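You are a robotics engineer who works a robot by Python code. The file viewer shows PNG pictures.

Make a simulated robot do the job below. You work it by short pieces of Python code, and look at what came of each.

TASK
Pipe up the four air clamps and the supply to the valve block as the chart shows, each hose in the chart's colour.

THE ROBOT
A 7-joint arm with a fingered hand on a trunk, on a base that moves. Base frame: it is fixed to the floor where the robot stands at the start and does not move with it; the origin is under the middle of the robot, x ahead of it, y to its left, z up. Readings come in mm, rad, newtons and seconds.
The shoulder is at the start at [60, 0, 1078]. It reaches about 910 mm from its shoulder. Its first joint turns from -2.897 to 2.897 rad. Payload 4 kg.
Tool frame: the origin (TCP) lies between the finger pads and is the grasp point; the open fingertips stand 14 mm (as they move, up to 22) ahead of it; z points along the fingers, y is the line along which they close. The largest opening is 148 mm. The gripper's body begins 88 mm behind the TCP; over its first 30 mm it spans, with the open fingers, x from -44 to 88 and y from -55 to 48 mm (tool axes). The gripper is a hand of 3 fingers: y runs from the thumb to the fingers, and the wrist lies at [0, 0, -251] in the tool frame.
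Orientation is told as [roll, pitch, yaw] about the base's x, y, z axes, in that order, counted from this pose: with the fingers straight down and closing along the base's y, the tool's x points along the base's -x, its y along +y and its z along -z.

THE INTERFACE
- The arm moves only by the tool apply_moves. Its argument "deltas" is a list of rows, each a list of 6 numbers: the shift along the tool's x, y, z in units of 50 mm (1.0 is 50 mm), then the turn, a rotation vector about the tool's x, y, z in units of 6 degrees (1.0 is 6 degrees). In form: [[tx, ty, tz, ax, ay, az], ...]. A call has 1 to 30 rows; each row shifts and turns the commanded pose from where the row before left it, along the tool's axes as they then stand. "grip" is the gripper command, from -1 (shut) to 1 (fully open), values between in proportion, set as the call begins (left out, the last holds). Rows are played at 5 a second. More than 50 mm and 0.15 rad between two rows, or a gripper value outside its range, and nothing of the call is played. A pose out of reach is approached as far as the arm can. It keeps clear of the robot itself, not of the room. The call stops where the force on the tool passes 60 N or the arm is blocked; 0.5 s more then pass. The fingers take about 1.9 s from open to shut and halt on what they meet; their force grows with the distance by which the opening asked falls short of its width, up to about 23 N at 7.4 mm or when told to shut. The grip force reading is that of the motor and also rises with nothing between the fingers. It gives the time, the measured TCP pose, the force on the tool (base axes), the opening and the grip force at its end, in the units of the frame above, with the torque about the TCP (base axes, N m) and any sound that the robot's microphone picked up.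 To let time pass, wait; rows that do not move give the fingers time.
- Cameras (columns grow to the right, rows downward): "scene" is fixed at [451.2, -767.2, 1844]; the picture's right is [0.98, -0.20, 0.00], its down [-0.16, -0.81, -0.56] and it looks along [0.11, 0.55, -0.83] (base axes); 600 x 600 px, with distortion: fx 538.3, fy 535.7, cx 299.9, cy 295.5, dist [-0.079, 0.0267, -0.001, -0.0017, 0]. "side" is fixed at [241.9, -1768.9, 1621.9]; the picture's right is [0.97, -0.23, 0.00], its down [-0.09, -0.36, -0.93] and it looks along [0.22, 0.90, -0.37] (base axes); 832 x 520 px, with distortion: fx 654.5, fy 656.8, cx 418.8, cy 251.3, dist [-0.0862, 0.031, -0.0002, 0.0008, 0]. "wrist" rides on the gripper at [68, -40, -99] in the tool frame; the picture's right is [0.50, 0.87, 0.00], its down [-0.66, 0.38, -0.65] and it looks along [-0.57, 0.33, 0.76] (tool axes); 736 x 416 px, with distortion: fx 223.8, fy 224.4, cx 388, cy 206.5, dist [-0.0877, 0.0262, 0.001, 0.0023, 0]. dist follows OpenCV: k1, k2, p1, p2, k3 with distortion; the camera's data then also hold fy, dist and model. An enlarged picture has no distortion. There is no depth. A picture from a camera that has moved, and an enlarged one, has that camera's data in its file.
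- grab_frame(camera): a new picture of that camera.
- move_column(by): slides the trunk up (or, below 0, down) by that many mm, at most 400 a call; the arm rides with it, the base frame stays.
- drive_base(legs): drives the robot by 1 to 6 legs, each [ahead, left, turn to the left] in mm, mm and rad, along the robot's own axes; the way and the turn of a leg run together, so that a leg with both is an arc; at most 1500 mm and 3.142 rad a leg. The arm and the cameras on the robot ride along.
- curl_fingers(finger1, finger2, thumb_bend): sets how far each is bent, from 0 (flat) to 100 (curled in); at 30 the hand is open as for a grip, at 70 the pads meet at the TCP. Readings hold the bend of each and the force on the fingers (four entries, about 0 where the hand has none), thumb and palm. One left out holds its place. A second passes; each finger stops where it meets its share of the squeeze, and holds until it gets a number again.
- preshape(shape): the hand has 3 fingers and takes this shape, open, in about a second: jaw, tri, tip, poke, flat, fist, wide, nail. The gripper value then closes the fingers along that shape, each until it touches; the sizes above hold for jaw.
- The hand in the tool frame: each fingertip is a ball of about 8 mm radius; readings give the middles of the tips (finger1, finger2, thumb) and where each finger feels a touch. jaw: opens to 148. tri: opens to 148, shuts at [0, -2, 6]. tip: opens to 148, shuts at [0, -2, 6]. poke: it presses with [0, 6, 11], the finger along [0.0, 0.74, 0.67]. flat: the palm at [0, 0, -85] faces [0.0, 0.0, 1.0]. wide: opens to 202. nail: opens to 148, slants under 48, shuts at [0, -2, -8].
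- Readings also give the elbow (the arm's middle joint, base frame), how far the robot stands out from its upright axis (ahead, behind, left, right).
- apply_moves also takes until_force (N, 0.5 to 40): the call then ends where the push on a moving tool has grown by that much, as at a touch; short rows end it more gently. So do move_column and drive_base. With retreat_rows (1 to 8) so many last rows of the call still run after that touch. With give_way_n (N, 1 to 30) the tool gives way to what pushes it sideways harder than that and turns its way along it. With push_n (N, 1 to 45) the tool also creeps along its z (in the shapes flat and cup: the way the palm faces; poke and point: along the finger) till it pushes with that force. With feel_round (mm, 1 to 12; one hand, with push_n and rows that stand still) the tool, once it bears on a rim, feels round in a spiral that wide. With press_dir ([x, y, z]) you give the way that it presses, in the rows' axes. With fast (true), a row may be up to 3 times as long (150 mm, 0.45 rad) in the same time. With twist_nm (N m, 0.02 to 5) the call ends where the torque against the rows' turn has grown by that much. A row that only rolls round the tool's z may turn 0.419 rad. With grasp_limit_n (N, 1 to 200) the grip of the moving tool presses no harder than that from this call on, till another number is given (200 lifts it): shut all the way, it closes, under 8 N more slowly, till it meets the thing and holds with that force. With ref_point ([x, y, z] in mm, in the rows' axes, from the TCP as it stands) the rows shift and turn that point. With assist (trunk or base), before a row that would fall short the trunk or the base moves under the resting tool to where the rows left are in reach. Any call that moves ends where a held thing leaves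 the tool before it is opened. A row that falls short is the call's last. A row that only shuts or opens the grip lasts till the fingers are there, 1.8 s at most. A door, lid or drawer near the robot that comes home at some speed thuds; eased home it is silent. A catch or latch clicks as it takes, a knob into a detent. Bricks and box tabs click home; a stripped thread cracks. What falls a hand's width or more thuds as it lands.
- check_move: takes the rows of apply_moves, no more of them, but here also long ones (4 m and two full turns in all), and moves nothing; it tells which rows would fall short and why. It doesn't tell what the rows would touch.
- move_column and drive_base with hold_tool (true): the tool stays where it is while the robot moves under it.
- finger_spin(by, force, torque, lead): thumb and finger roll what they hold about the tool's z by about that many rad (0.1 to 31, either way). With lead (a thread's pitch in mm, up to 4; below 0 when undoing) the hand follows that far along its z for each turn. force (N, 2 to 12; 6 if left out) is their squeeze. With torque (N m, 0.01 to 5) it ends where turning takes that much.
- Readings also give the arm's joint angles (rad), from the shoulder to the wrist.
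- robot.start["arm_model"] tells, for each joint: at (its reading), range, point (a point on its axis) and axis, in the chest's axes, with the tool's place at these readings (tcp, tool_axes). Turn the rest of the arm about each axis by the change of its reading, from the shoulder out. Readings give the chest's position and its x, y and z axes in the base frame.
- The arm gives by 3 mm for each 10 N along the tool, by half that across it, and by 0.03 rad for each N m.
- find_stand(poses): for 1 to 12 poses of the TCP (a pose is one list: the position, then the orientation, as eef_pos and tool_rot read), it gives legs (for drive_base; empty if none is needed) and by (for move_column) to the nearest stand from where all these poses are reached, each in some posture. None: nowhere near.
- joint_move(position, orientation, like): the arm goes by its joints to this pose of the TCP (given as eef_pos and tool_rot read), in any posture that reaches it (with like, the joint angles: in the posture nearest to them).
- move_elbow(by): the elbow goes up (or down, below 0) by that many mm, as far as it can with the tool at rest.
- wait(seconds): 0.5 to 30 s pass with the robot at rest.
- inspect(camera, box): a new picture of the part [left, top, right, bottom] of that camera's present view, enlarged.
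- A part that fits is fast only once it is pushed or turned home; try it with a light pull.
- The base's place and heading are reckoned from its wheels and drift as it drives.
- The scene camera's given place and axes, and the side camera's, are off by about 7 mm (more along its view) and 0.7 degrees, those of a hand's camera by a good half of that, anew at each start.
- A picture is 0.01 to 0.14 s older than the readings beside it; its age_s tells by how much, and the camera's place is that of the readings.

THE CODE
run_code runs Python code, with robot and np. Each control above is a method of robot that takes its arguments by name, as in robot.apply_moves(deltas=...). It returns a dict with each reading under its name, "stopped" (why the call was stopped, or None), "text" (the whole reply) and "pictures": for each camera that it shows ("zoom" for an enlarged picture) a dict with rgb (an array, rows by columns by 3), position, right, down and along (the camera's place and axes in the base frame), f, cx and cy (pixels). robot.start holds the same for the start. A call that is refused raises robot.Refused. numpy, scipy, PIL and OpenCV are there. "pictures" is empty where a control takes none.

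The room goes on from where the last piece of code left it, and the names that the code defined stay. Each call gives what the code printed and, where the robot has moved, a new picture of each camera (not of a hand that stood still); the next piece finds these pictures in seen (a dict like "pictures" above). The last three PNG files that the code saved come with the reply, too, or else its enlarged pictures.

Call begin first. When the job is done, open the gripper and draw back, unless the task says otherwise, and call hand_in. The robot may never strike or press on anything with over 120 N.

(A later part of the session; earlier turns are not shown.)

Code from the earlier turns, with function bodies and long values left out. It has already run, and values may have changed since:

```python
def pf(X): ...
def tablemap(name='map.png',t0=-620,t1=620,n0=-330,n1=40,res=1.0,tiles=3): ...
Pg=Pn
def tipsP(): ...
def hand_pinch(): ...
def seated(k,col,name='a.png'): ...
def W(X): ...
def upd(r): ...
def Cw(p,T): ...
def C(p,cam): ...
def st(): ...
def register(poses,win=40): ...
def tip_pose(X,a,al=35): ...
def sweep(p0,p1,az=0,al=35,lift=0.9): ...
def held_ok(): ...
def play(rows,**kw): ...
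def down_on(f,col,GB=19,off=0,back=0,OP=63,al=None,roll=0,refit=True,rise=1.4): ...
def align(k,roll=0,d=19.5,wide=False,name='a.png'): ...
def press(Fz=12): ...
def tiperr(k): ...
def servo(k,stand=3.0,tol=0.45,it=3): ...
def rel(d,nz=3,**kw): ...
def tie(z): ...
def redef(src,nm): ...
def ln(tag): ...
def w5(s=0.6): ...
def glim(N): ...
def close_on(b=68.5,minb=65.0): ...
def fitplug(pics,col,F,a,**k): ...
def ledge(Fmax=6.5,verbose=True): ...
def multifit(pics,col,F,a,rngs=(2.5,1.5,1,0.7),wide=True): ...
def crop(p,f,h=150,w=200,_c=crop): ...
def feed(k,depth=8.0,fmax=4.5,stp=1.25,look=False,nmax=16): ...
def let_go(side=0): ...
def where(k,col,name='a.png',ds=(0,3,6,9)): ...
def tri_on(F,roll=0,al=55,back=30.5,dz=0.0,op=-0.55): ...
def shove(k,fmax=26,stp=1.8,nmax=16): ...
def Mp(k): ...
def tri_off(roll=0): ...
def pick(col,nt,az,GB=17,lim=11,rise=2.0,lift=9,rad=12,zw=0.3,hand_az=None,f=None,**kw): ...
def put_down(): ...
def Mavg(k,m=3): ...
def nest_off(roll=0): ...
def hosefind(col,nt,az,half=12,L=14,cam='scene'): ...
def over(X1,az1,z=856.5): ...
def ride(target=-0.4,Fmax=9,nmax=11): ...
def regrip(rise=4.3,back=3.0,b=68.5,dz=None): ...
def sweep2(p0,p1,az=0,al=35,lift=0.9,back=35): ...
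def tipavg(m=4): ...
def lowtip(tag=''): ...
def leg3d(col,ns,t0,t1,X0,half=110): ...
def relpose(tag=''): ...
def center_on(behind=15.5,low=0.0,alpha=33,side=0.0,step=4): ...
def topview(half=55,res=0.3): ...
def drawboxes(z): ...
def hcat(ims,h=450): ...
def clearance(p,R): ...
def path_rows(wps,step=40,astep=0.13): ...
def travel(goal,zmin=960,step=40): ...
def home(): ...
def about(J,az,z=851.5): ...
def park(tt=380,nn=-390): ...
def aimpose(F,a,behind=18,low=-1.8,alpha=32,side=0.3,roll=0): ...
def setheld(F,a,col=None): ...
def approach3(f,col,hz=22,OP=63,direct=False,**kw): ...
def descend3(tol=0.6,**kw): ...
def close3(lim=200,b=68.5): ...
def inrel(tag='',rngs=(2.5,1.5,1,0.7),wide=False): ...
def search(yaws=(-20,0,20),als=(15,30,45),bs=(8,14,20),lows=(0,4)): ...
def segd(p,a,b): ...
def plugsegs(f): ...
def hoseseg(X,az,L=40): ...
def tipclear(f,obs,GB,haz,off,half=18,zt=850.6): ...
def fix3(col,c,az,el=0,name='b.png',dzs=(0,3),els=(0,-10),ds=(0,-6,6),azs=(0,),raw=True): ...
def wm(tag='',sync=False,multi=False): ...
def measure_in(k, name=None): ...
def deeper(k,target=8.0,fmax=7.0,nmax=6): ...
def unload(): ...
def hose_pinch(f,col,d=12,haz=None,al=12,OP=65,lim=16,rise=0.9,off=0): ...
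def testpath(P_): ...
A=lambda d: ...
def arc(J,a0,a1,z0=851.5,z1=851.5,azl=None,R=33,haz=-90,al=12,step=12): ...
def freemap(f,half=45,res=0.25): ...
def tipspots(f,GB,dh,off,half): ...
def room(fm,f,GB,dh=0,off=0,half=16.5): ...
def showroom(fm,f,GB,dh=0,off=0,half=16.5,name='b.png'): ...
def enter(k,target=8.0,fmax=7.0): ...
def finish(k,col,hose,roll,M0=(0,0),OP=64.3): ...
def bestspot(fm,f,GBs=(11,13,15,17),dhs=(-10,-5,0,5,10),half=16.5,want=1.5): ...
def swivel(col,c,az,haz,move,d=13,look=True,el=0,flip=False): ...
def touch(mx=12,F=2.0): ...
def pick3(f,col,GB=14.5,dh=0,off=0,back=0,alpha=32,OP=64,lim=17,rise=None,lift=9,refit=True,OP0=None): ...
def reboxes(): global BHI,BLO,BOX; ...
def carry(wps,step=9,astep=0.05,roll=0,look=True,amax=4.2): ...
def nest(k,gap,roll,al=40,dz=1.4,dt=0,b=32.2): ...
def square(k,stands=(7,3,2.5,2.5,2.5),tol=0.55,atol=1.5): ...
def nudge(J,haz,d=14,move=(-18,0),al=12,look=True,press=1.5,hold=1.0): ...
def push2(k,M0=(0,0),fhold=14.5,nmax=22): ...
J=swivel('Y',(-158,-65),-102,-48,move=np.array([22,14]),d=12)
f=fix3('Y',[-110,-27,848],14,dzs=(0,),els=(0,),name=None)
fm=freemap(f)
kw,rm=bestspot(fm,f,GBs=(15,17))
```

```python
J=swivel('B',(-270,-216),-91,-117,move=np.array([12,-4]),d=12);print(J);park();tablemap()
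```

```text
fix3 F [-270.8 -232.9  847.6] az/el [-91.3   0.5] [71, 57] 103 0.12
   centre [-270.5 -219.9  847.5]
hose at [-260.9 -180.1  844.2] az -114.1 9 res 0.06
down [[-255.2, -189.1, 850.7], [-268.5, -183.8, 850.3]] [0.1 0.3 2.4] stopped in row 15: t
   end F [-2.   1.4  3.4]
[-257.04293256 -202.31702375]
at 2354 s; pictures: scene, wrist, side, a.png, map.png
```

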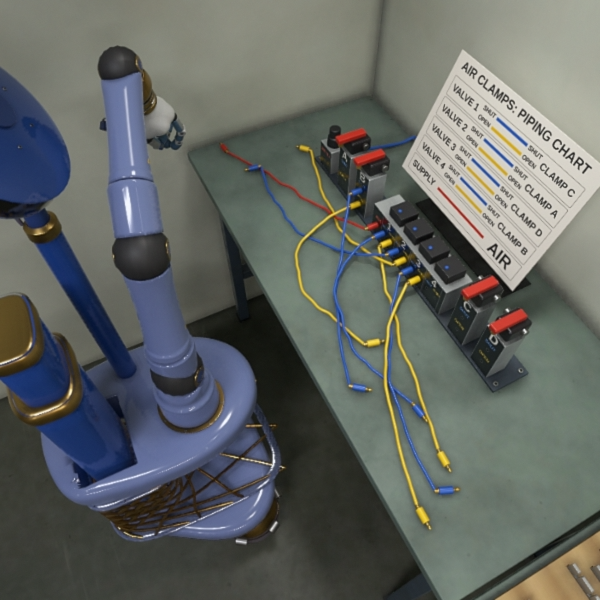

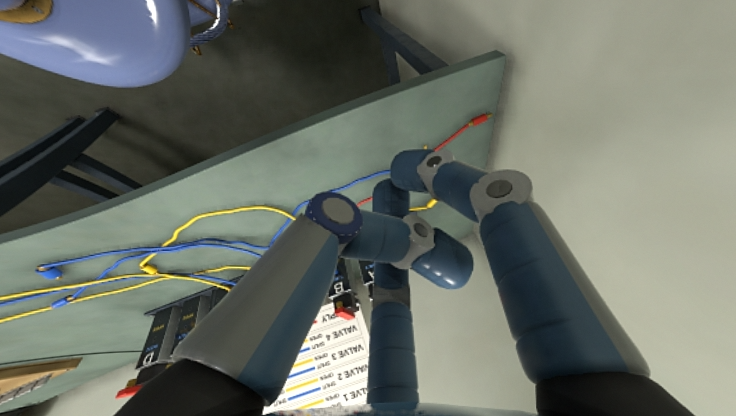

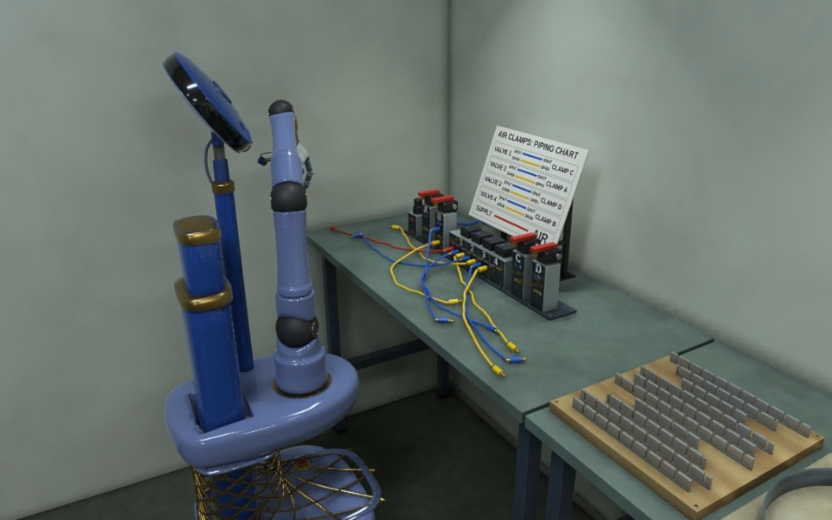

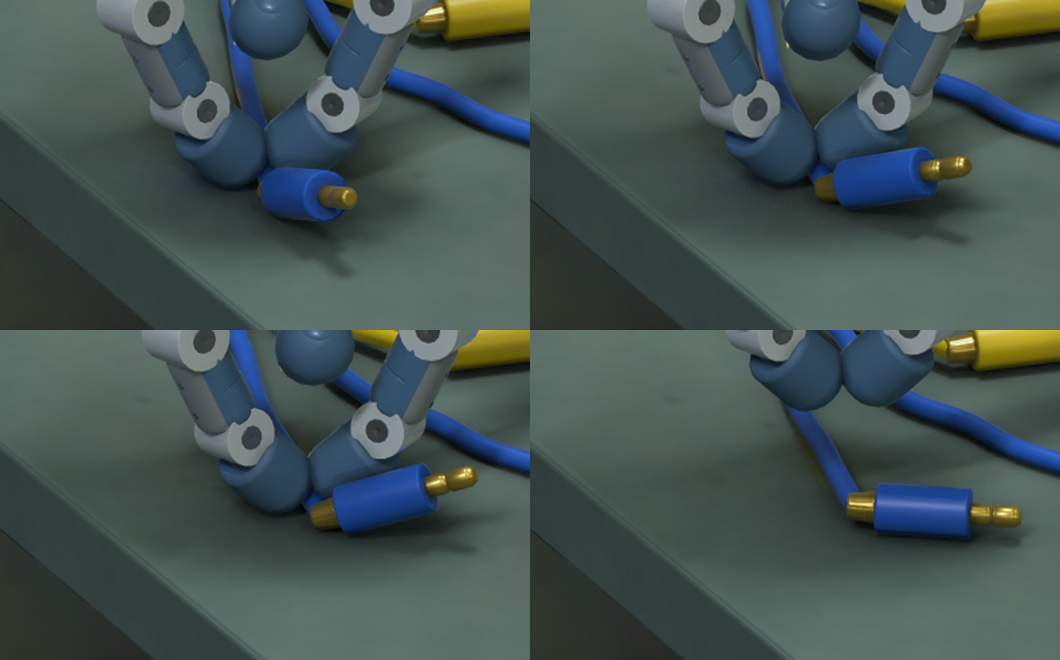

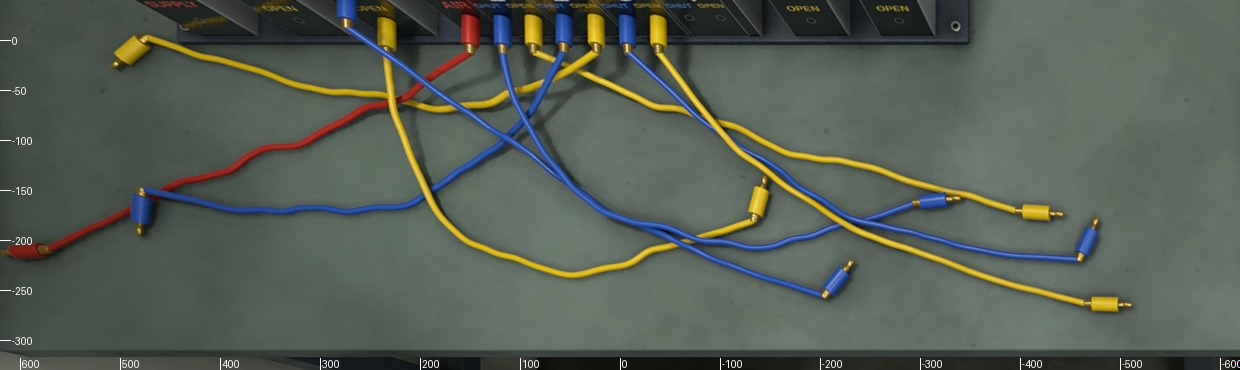

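```python
f=fix3('B',[-239,-217,848],-38,dzs=(0,),els=(0,),name=None);fm=freemap(f);kw,rm=bestspot(fm,f,GBs=(15,17));assert rm>0
pick3(f,'B',alpha=34,rise=1.0,**kw)
carry([(-218,-195,872,-25),(-185,-145,888,-12),(-130,-105,895,0,6),(-85,-92,893,0,12)])
tablemap()
```

```text
fix3 F [-231.3 -225.6  847.3] az/el [-38.6   0. ] [75, 75] 130 0.07
   centre [-241.5 -217.5  847.3]
spot GB 15 dh 0 off 0 room [8.7, 19.1] axis z 847.3
   above inl 151 [45, 73, 41] behind 17.9 side -0.9 low 23.2 yaw -0.6 alpha 34.0
   refit d [0.  0.1 0.9] [-0.7  0.4]
touch [[-231.3, -202.9, 851.0], [-252.4, -229.5, 850.2]] [-0.7 -0.   1.2] stopped in row 7: th
rise 1.0 bend [67.0, 67.0] ff [8.1, 9.6] gap 23.9 F [ 0.8 -0.7  3.7]
held behind 14.0 above 1.8 yaw -0.8 alpha 36.4 inl 27 c [0. 4. 6.] gap 24.6 ff [6.2, 6.6] F [ 0.8 -0.6 -0.3]
[-218, -195, 872, -25] behind 14.3 above 1.9 yaw 3.7 alpha 33.0 inl 25 c [0. 4. 6.] gap 24.6 ff [6.2, 6.8] F [-0.3 -0.6 -0.2]
[-185, -145, 888, -12] behind 14.3 above 2.3 yaw 0.3 alpha 37.3 inl 24 c [0. 4. 6.] gap 25.0 ff [6.1, 6.6] F [-0.3 -0.9 -0.1]
[-130, -105, 895, 0, 6] behind 15.8 above 3.8 yaw -1.2 alpha 35.2 inl 26 c [-0.  4.  6.] gap 23.4 ff [6.1, 6.5] F [ 0.4 -0.5  0.2]
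[-85, -92, 893, 0, 12] behind 14.7 above 3.0 yaw 1.4 alpha 34.1 inl 26 c [-0.  4.  6.] gap 23.4 ff [6.1, 6.6] F [0.2 0.1 0.5]
at 2375 s; pictures: scene, wrist, side, b.png, map.png
```

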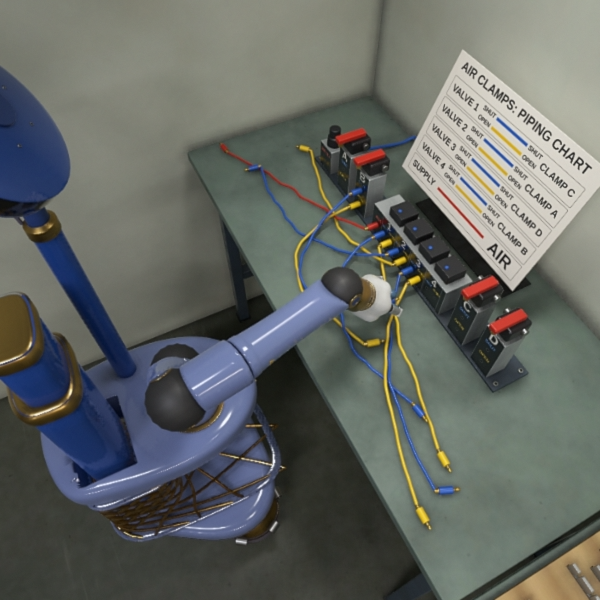

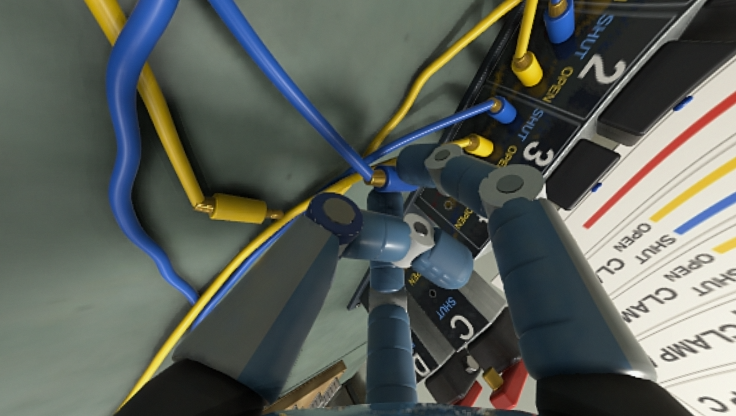

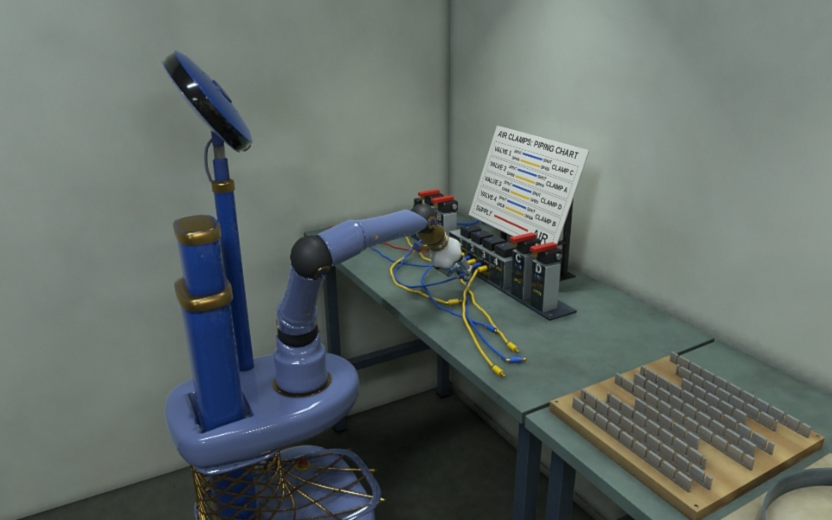

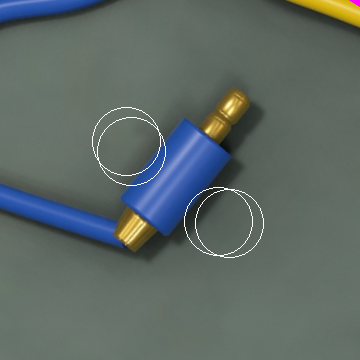

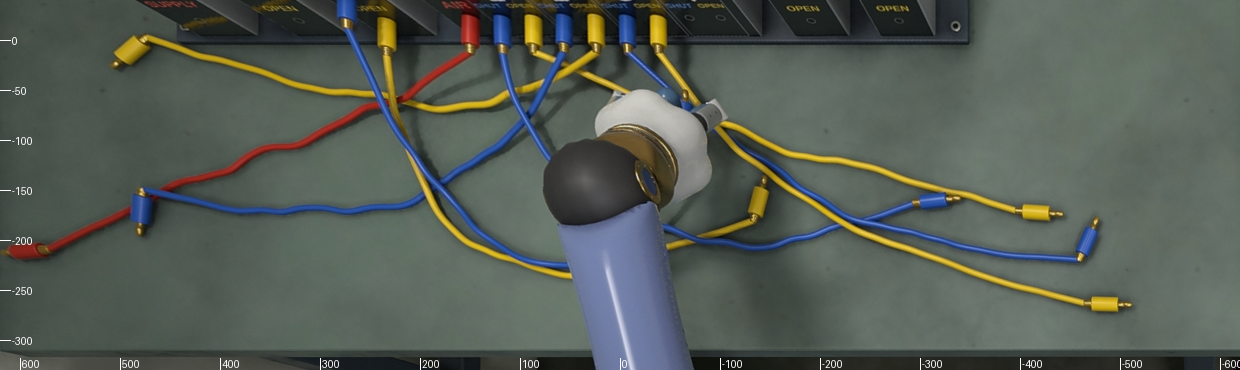

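```python
carry([(-45,-90,890,0,12),(-27,-89.9,884.5,0,12)],amax=4.8)
enter('4S')
```

```text
[-45, -90, 890, 0, 12] behind 15.0 above 3.1 yaw 1.0 alpha 34.9 inl 27 c [-0.  4.  6.] gap 23.4 ff [6.2, 6.5] F [-0.5 -0.8  0. ]
[-27, -90, 884, 0, 12] behind 15.5 above 3.6 yaw 0.5 alpha 33.4 inl 29 c [-0.  4.  6.] gap 23.4 ff [6.1, 6.6] F [-1.   0.2 -0.5]
held F [-27.6 -90.9 883.8] az/el [-1.6 -1.4] [29, 28, 13] 61 0.14
   tip [-13.6 -91.3 883.5] yaw/alpha [-0.9 35.9] pinch behind 13.8 side -0.6 above 3.7 woff [0. 0. 0.]
   err [-13.6  -1.4  -0.6]
held F [-16.5 -90.2 884.3] az/el [-0.   0.5] [31, 32, 15] 72 0.12
   tip [ -2.5 -90.2 884.4] yaw/alpha [-0.8 35.5] pinch behind 14.6 side -0.9 above 3.6 woff [0. 0. 0.]
   err [-2.5 -0.3  0.4]
   depth 2.9 az 0.0 el 0.8 inl 62 F [-1.2  0.1 -0.2] ff [6.4, 6.7] tips [[-23.0, 10.0, 5.0], [-24.0, -12.0, -0.0]]
   depth 3.2 az 0.6 el -1.0 inl 59 F [-1.9 -0.3 -0. ] ff [6.5, 6.8] tips [[-23.0, 9.0, 6.0], [-24.0, -12.0, -1.0]]
   depth 3.7 az 0.3 el -1.4 inl 59 F [-3.1 -0.5 -0.1] ff [6.6, 7.2] tips [[-22.0, 11.0, 6.0], [-24.0, -12.0, 0.0]]
   depth 4.8 az -1.4 el 1.4 inl 63 F [-3.8 -0.2  0.5] ff [6.9, 7.3] tips [[-23.0, 11.0, 6.0], [-23.0, -12.0, 0.0]]
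   depth 5.3 az 0.6 el -2.0 inl 62 F [-2.9 -0.1  0.4] ff [6.9, 7.2] tips [[-22.0, 10.0, 7.0], [-22.0, -13.0, 1.0]]
   depth 6.6 az 1.5 el -1.7 inl 53 F [-4.  -0.2  0.5] ff [7.0, 7.4] tips [[-19.0, 10.0, 6.0], [-20.0, -13.0, -0.0]]
   depth 8.0 az -2.9 el 1.6 inl 45 F [-5.6 -0.7  0.7] ff [7.1, 8.0] tips [[-18.0, 10.0, 6.0], [-18.0, -12.0, -0.0]]
   depth 8.7 az -0.4 el 0.8 inl 55 F [-6.3  0.4  0.8] ff [7.6, 7.4] tips [[-18.0, 10.0, 7.0], [-18.0, -13.0, 0.0]]
at 2388 s; pictures: scene, wrist, side, 3856_zoom.png, 3857_zoom.png, 3858_zoom.png
```

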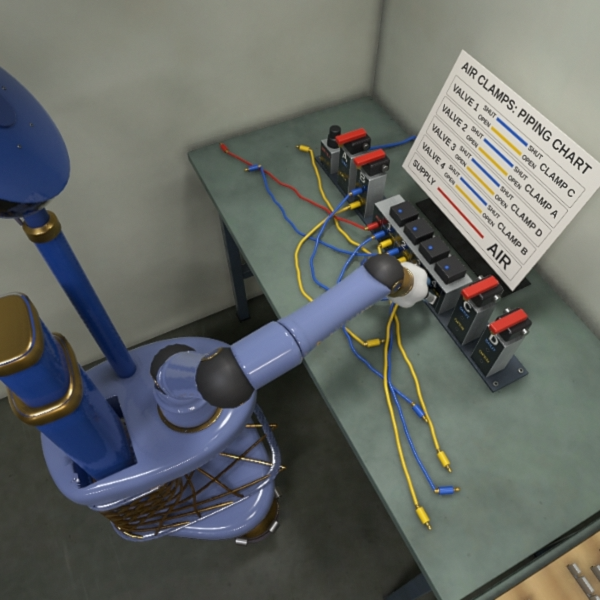

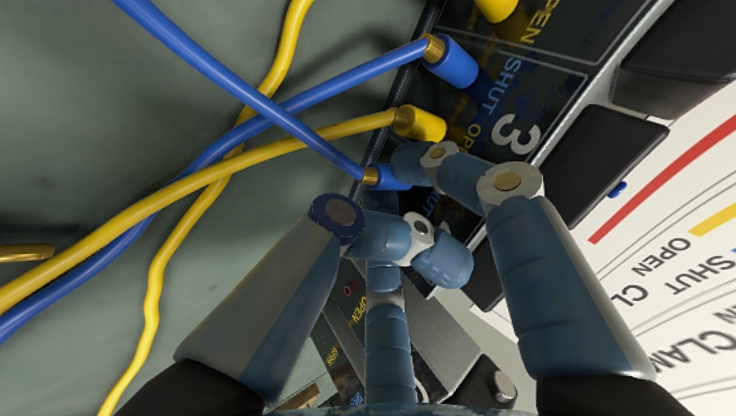

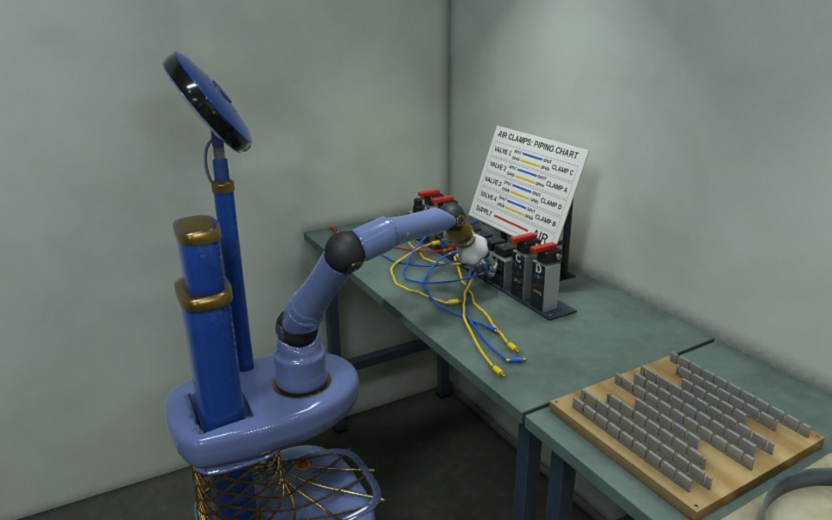

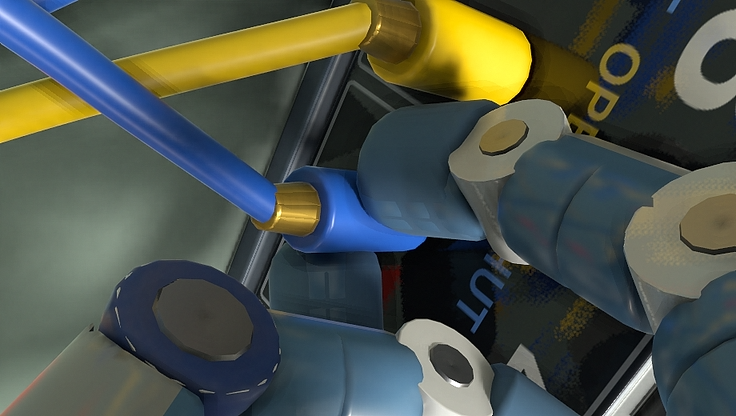

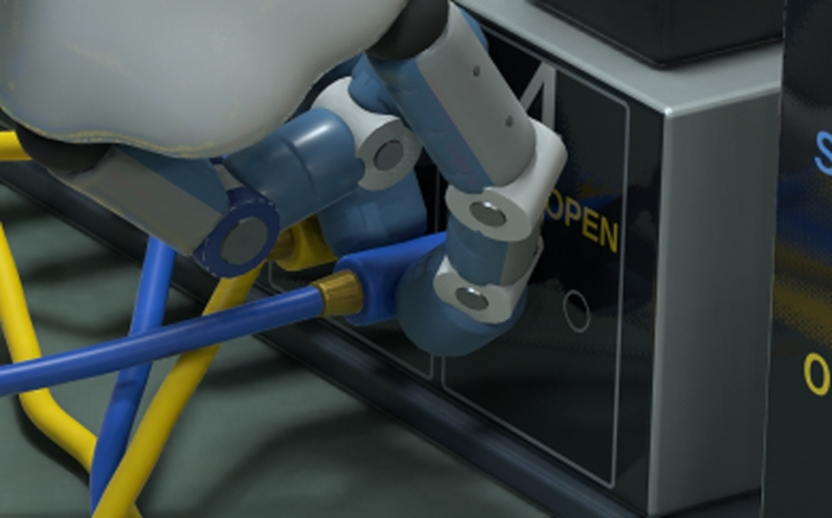

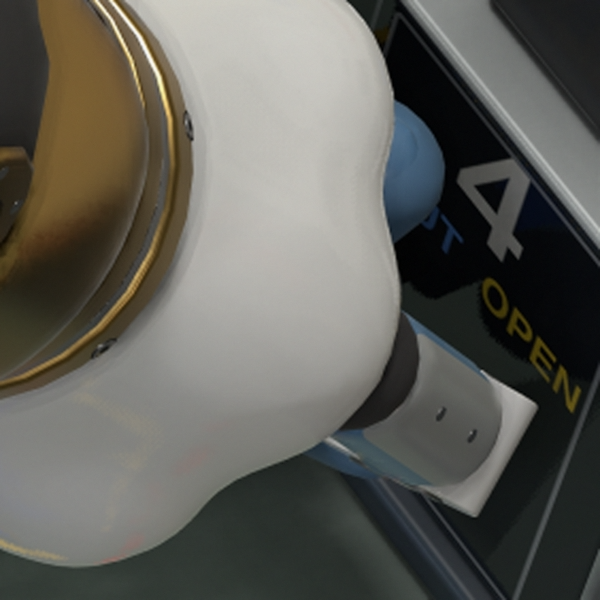

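```python
finish('4S','B','B4',12);reboxes()
```

```text
unloaded [-0.8  0.1  0.7]
   depth 8.7 az -1.0 el 1.1 inl 79 F [-0.  -0.3 -0.2] ff [0.0, 0.0] tips [[-14.0, 16.0, 10.0], [-13.0, -17.0, 2.0]]
nest tips [[-37.0, 8.5, 1.7], [-37.2, -10.3, -2.7]] F [-0.3 -0.2  0.9] ff [6.3, 7.3]
   depth 8.8 az -1.8 el 4.8 inl 49 F [-0.3 -0.2  0.9] ff [6.3, 7.3] tips [[-38.0, 9.0, 1.0], [-37.0, -10.0, -3.0]]
  x 1.8 F [-3.2 -0.2 -0.1] Merr [ 86. -23.] tips [[-38.0, 9.0, 3.0], [-36.0, -10.0, -2.0]] ff [6.7, 7.3]
  x 3.6 F [-4.3 -0.1  0.8] Merr [-7. 44.] tips [[-38.0, 10.0, 4.0], [-36.0, -9.0, -1.0]] ff [6.8, 7.6]
  x 5.4 F [-5.9  0.4 -0. ] Merr [104.  -8.] tips [[-37.0, 10.0, 2.0], [-36.0, -11.0, -2.0]] ff [7.5, 7.8]
  x 7.2 F [-7.6  0.1  0.1] Merr [ 30. -31.] tips [[-35.0, 8.0, 3.0], [-36.0, -12.0, -2.0]] ff [8.2, 8.4]
  x 9.0 F [-8.9  0.1  0.9] Merr [45. -4.] tips [[-36.0, 8.0, 3.0], [-35.0, -10.0, -3.0]] ff [8.6, 8.9]
  x 10.8 F [-9.5 -0.1  0.2] Merr [85. 22.] tips [[-37.0, 8.0, 3.0], [-35.0, -11.0, -2.0]] ff [8.8, 9.5]
  !! heard snap at 2405.9
  x 12.6 F [-11.1   0.1  -0.4] Merr [7. 6.] tips [[-28.0, 9.0, 5.0], [-27.0, -11.0, 1.0]] ff [7.9, 8.2]
  x 14.3 F [-14.5   0.2  -0.3] Merr [-25.   7.] tips [[-29.0, 9.0, 4.0], [-28.0, -10.0, -0.0]] ff [9.7, 9.1]
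True
4S F [  0.7 -90.  884.2] az/el [-0.9  0.5] [52, 53] 93 0.14
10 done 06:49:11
at 2416 s; pictures: scene, wrist, side, a.png, map.png
```

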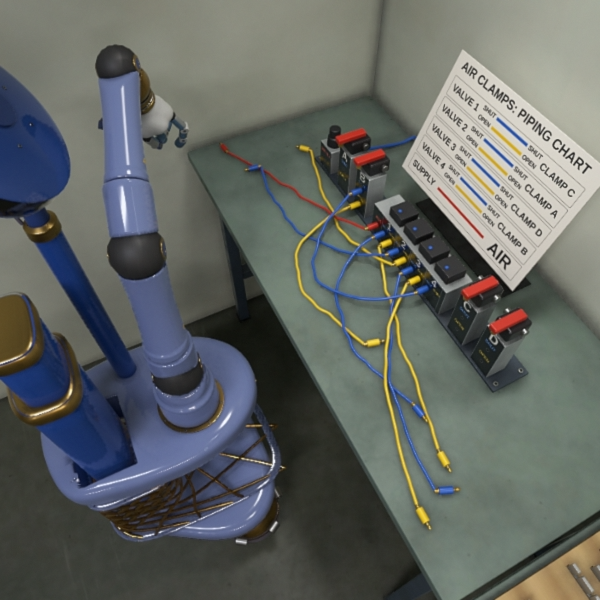

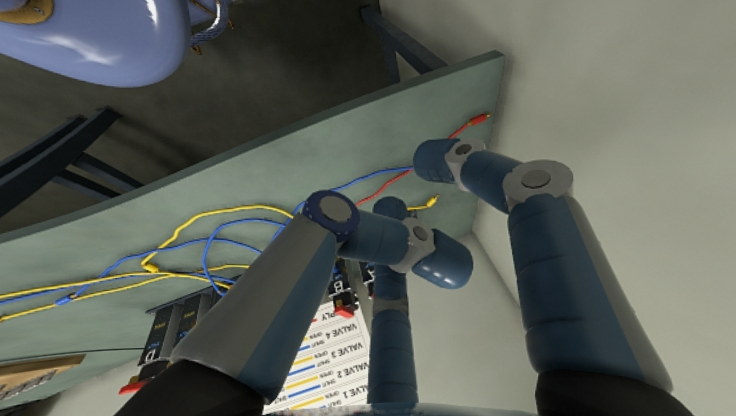

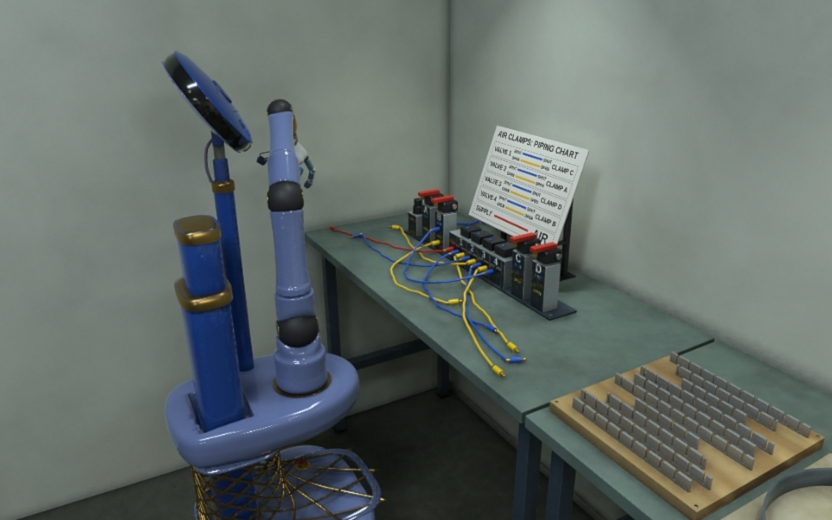

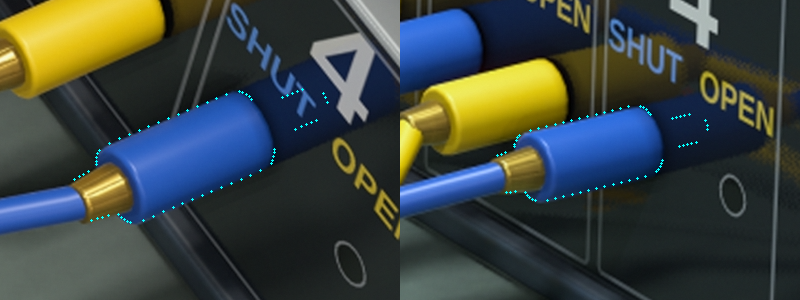

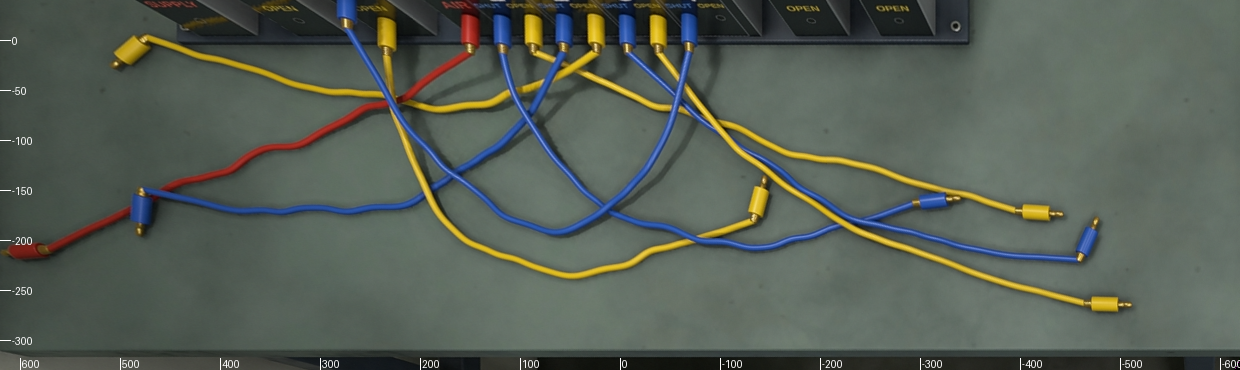

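```python
f=fix3('Y',[-163,-140,848],-12,dzs=(0,),els=(0,),name=None);fm=freemap(f);kw,rm=bestspot(fm,f,GBs=(15,17));assert rm>0
pick3(f,'Y',alpha=34,rise=1.0,**kw)
carry([(-152,-138,875,-6),(-120,-128,888,0,6),(-80,-122,890,0,12),(-45,-120,888,0,12),(-27,-119.9,884.3,0,12)])
tablemap()
```

```text
fix3 F [-150.  -143.2  847.4] az/el [-14.8   0.2] [72, 73] 132 0.07
   centre [-162.5 -139.9  847.4]
spot GB 15 dh 0 off 0 room [9.3, 13.6] axis z 847.3
   above inl 125 [50, 73, 23] behind 17.2 side 1.1 low 25.2 yaw -0.2 alpha 34.2
   refit d [ 0.2 -0.5  1.6] [-0.3  0.1]
touch [[-162.1, -121.3, 849.7], [-167.0, -155.5, 850.7]] [0.1 0.1 2.7] stopped in row 9: th
rise 1.0 bend [66.0, 66.0] ff [7.7, 8.3] gap 24.3 F [-0.   0.2  4.4]
held behind 15.2 above 0.9 yaw 1.5 alpha 32.8 inl 24 c [0. 6. 7.] gap 24.4 ff [5.7, 5.8] F [ 0.2  0.2 -0.7]
[-152, -138, 875, -6] behind 15.2 above 1.7 yaw 1.9 alpha 34.0 inl 26 c [0. 6. 7.] gap 24.2 ff [5.6, 5.9] F [ 0.3  0.7 -1.4]
[-120, -128, 888, 0, 6] behind 15.7 above 2.1 yaw 1.8 alpha 33.8 inl 25 c [0. 6. 7.] gap 24.2 ff [5.7, 5.7] F [-0.1  0.5 -0.8]
[-80, -122, 890, 0, 12] behind 15.8 above 2.3 yaw 3.1 alpha 31.7 inl 32 c [0. 6. 7.] gap 24.2 ff [5.7, 5.7] F [ 0.3 -0.2  0.4]
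[-45, -120, 888, 0, 12] behind 15.6 above 2.2 yaw 3.5 alpha 31.8 inl 32 c [0. 6. 7.] gap 24.2 ff [5.7, 5.7] F [-0.6  0.6 -0.4]
[-27, -120, 884, 0, 12] behind 15.6 above 2.2 yaw 1.9 alpha 32.9 inl 31 c [0. 6. 7.] gap 24.2 ff [5.7, 5.7] F [-0.5  0.  -0.3]
at 2438 s; pictures: scene, wrist, side, b.png, map.png
```

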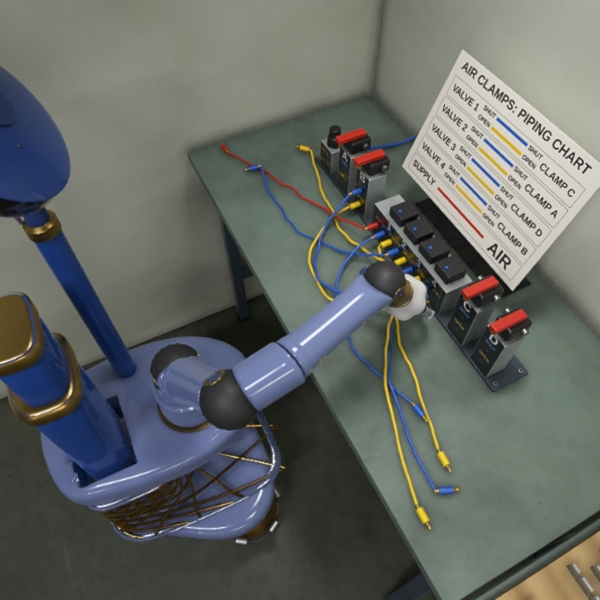

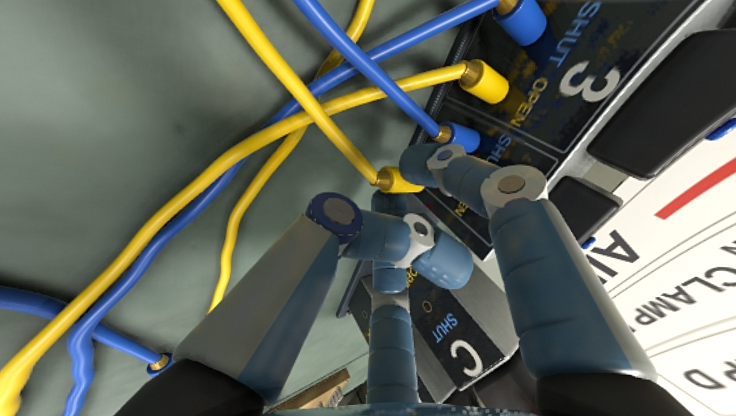

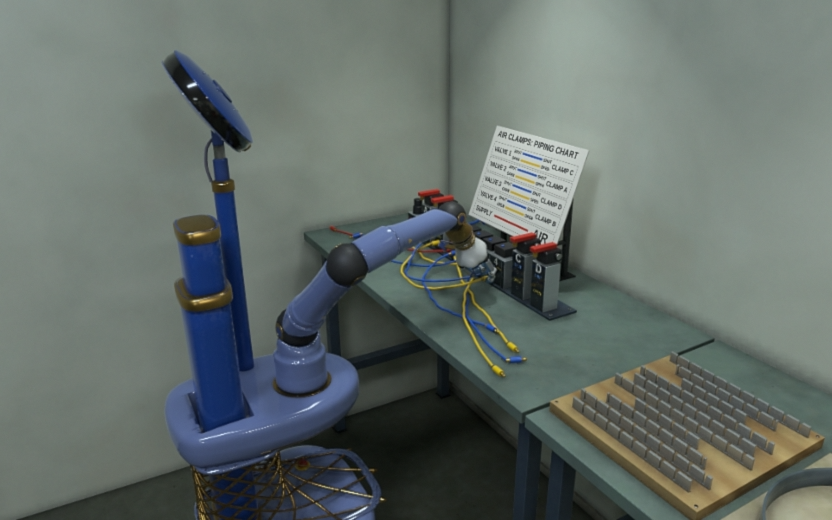

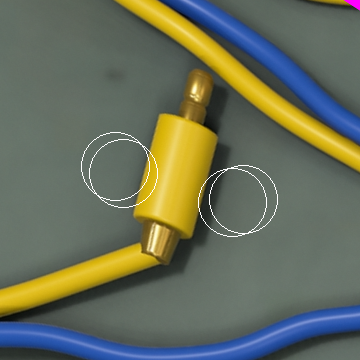

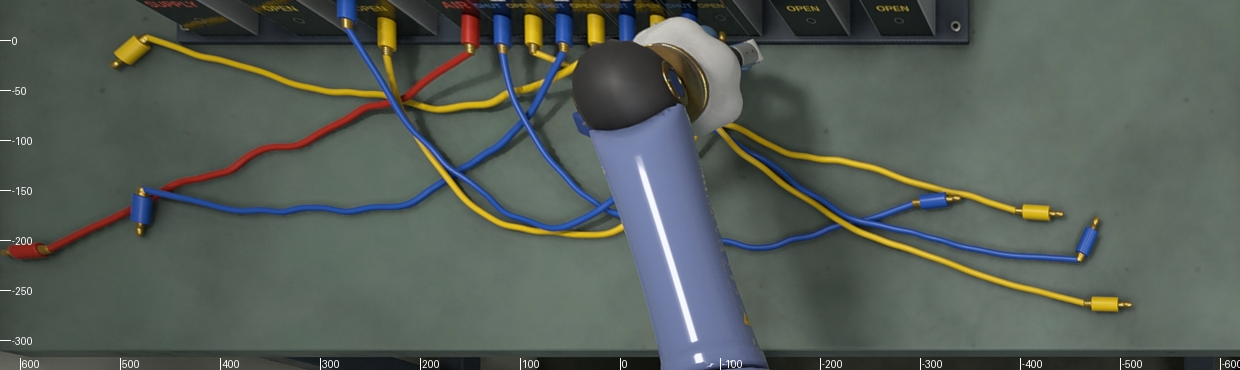

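```python
dep=enter('4O');assert dep>6.5
finish('4O','Y','Y2',12);reboxes()
```

```text
held F [ -26.4 -120.2  882.3] az/el [-1.6 -2.7] [33, 29, 13] 73 0.08
   tip [ -12.4 -120.6  881.7] yaw/alpha [ 1.3 33.9] pinch behind 14.5 side 0.2 above 1.4 woff [-0.2  0.1 -1.2]
   err [-12.4  -0.7  -2.4]
held F [ -18.6 -119.8  884.2] az/el [-2.   0.7] [31, 31, 18] 76 0.13
   tip [  -4.6 -120.3  884.4] yaw/alpha [-0.1 33.1] pinch behind 15.0 side -2.0 above 2.2 woff [-0.5 -0.2 -1.3]
   err [-4.6 -0.4  0.3]
held F [ -16.1 -120.5  884.3] az/el [ 0.1 -0.3] [32, 30, 13] 68 0.06
   tip [  -2.1 -120.4  884.3] yaw/alpha [-0.5 33.2] pinch behind 14.4 side -0.1 above 4.0 woff [0. 0. 0.]
   err [-2.1 -0.6  0.2]
held F [ -16.1 -120.5  884.9] az/el [ 0.4 -0.3] [32, 30, 13] 66 0.1
   tip [  -2.1 -120.4  884.8] yaw/alpha [-0.2 33.4] pinch behind 14.4 side -0.1 above 3.4 woff [0. 0. 0.]
   err [-2.1 -0.5  0.8]
held F [ -15.7 -119.9  884.3] az/el [ 0.  -0.5] [32, 30, 13] 68 0.1
   tip [  -1.7 -119.9  884.1] yaw/alpha [-0.6 33.4] pinch behind 14.6 side -0.5 above 3.7 woff [0. 0. 0.]
   err [-1.7 -0.   0.1]
   depth 3.8 az -2.1 el -0.2 inl 63 F [-1.7 -0.1 -0.2] ff [5.7, 5.7] tips [[-26.0, 12.0, 8.0], [-26.0, -12.0, 3.0]]
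   depth 3.8 az 1.5 el 0.2 inl 64 F [-2.   0.2  0. ] ff [6.0, 5.6] tips [[-24.0, 10.0, 6.0], [-25.0, -14.0, 2.0]]
   depth 4.5 az 1.4 el 0.5 inl 60 F [-3.6  0.2 -0.1] ff [6.3, 5.8] tips [[-24.0, 11.0, 6.0], [-25.0, -13.0, 1.0]]
   depth 6.5 az -0.9 el 0.7 inl 54 F [-3.6 -0.3  0.6] ff [6.1, 6.4] tips [[-23.0, 9.0, 5.0], [-24.0, -13.0, 1.0]]
   depth 7.7 az -1.4 el -1.3 inl 53 F [-3.8 -0.   0.1] ff [6.1, 6.3] tips [[-21.0, 9.0, 7.0], [-23.0, -13.0, 3.0]]
   depth 10.2 az -7.2 el 4.9 inl 26 F [-4.6  0.4  0.7] ff [6.5, 6.0] tips [[-19.0, 10.0, 6.0], [-21.0, -12.0, 2.0]]
unloaded [-0.6  0.3  0.2]
   depth 9.8 az -7.1 el 4.7 inl 39 F [-0.   0.  -0.1] ff [0.1, 0.1] tips [[-18.0, 15.0, 10.0], [-17.0, -18.0, 2.0]]
nest tips [[-35.6, 8.8, 3.0], [-35.8, -9.7, -2.6]] F [-1.1 -1.3  0.6] ff [7.6, 9.6]
   depth 8.4 az -2.3 el 4.5 inl 35 F [-1.1 -1.3  0.6] ff [7.6, 9.6] tips [[-36.0, 9.0, 3.0], [-36.0, -10.0, -3.0]]
  x 1.8 F [-3.9 -0.3 -0.2] Merr [ 10. -11.] tips [[-35.0, 8.0, 5.0], [-35.0, -11.0, 0.0]] ff [10.1, 10.1]
  x 3.6 F [-4.7 -0.5  1.1] Merr [-7.  3.] tips [[-35.0, 8.0, 2.0], [-34.0, -9.0, -1.0]] ff [8.1, 9.3]
  x 5.4 F [-9.7 -0.4 -0.4] Merr [71.  3.] tips [[-34.0, 7.0, 5.0], [-34.0, -12.0, 1.0]] ff [9.4, 10.7]
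  !! heard snap at 2462.1
  x 7.2 F [-10.2  -0.1  -0.9] Merr [  7. -10.] tips [[-30.0, 8.0, 5.0], [-31.0, -11.0, 0.0]] ff [9.3, 10.3]
  x 9.0 F [-10.7   0.9  -1. ] Merr [-6. 16.] tips [[-28.0, 9.0, 6.0], [-29.0, -10.0, 1.0]] ff [10.3, 10.4]
  x 10.8 F [-9.6  0.2  2.2] Merr [-23.   4.] tips [[-31.0, 8.0, 2.0], [-29.0, -10.0, -1.0]] ff [10.0, 10.8]
True
4O F [   0.5 -120.4  884.3] az/el [-2.3  3.8] [60, 55] 77 0.21
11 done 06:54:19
at 2474 s; pictures: scene, wrist, side, a.png, map.png
```

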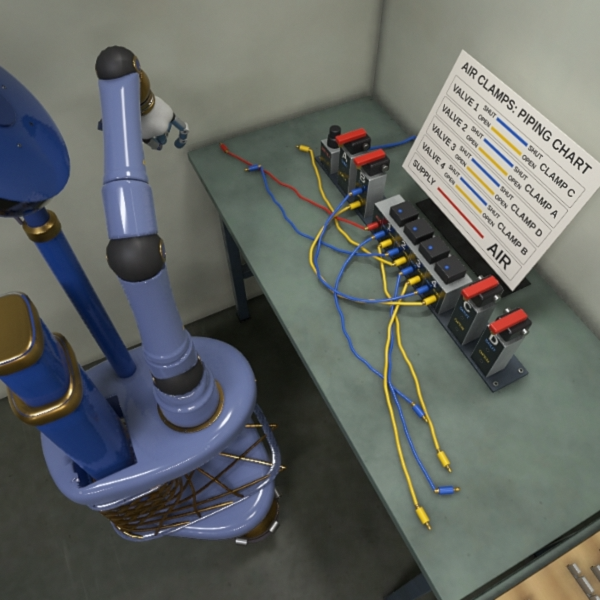

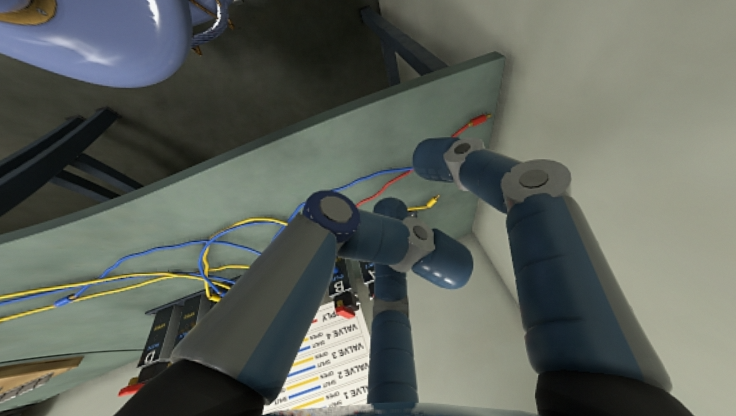

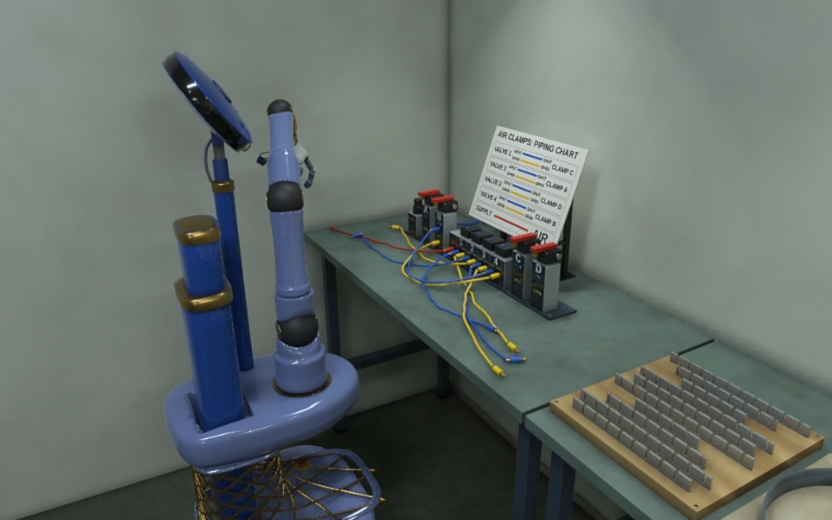

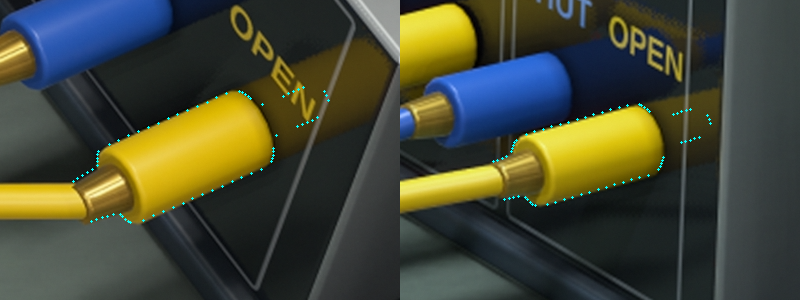

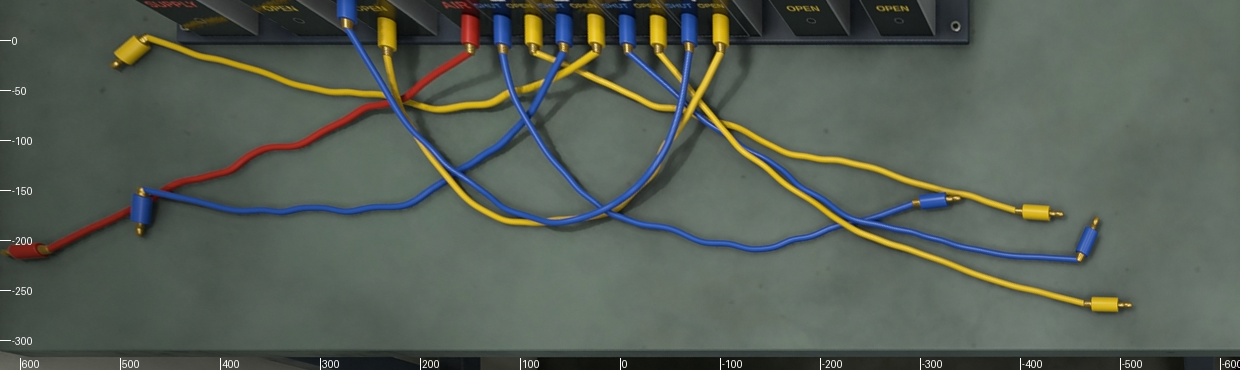

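```python
J=swivel('Y',(-172,-416),-92,-104,move=np.array([13,-2]),d=12);print(J);park();tablemap()
```

```text
fix3 F [-174.  -430.5  847.6] az/el [-93.9   0.3] [73, 61] 113 0.13
   centre [-173.2 -417.5  847.6]
hose at [-164.3 -376.8  844.2] az -107.2 9 res 0.08
down [[-161.4, -387.1, 852.4], [-175.7, -383.1, 851.3]] [0.2 0.3 1.2] stopped in row 14: t
   end F [-0.1  0.2  0.4]
[-157.20318109 -398.04978173]
at 2499 s; pictures: scene, wrist, side, a.png, map.png
```

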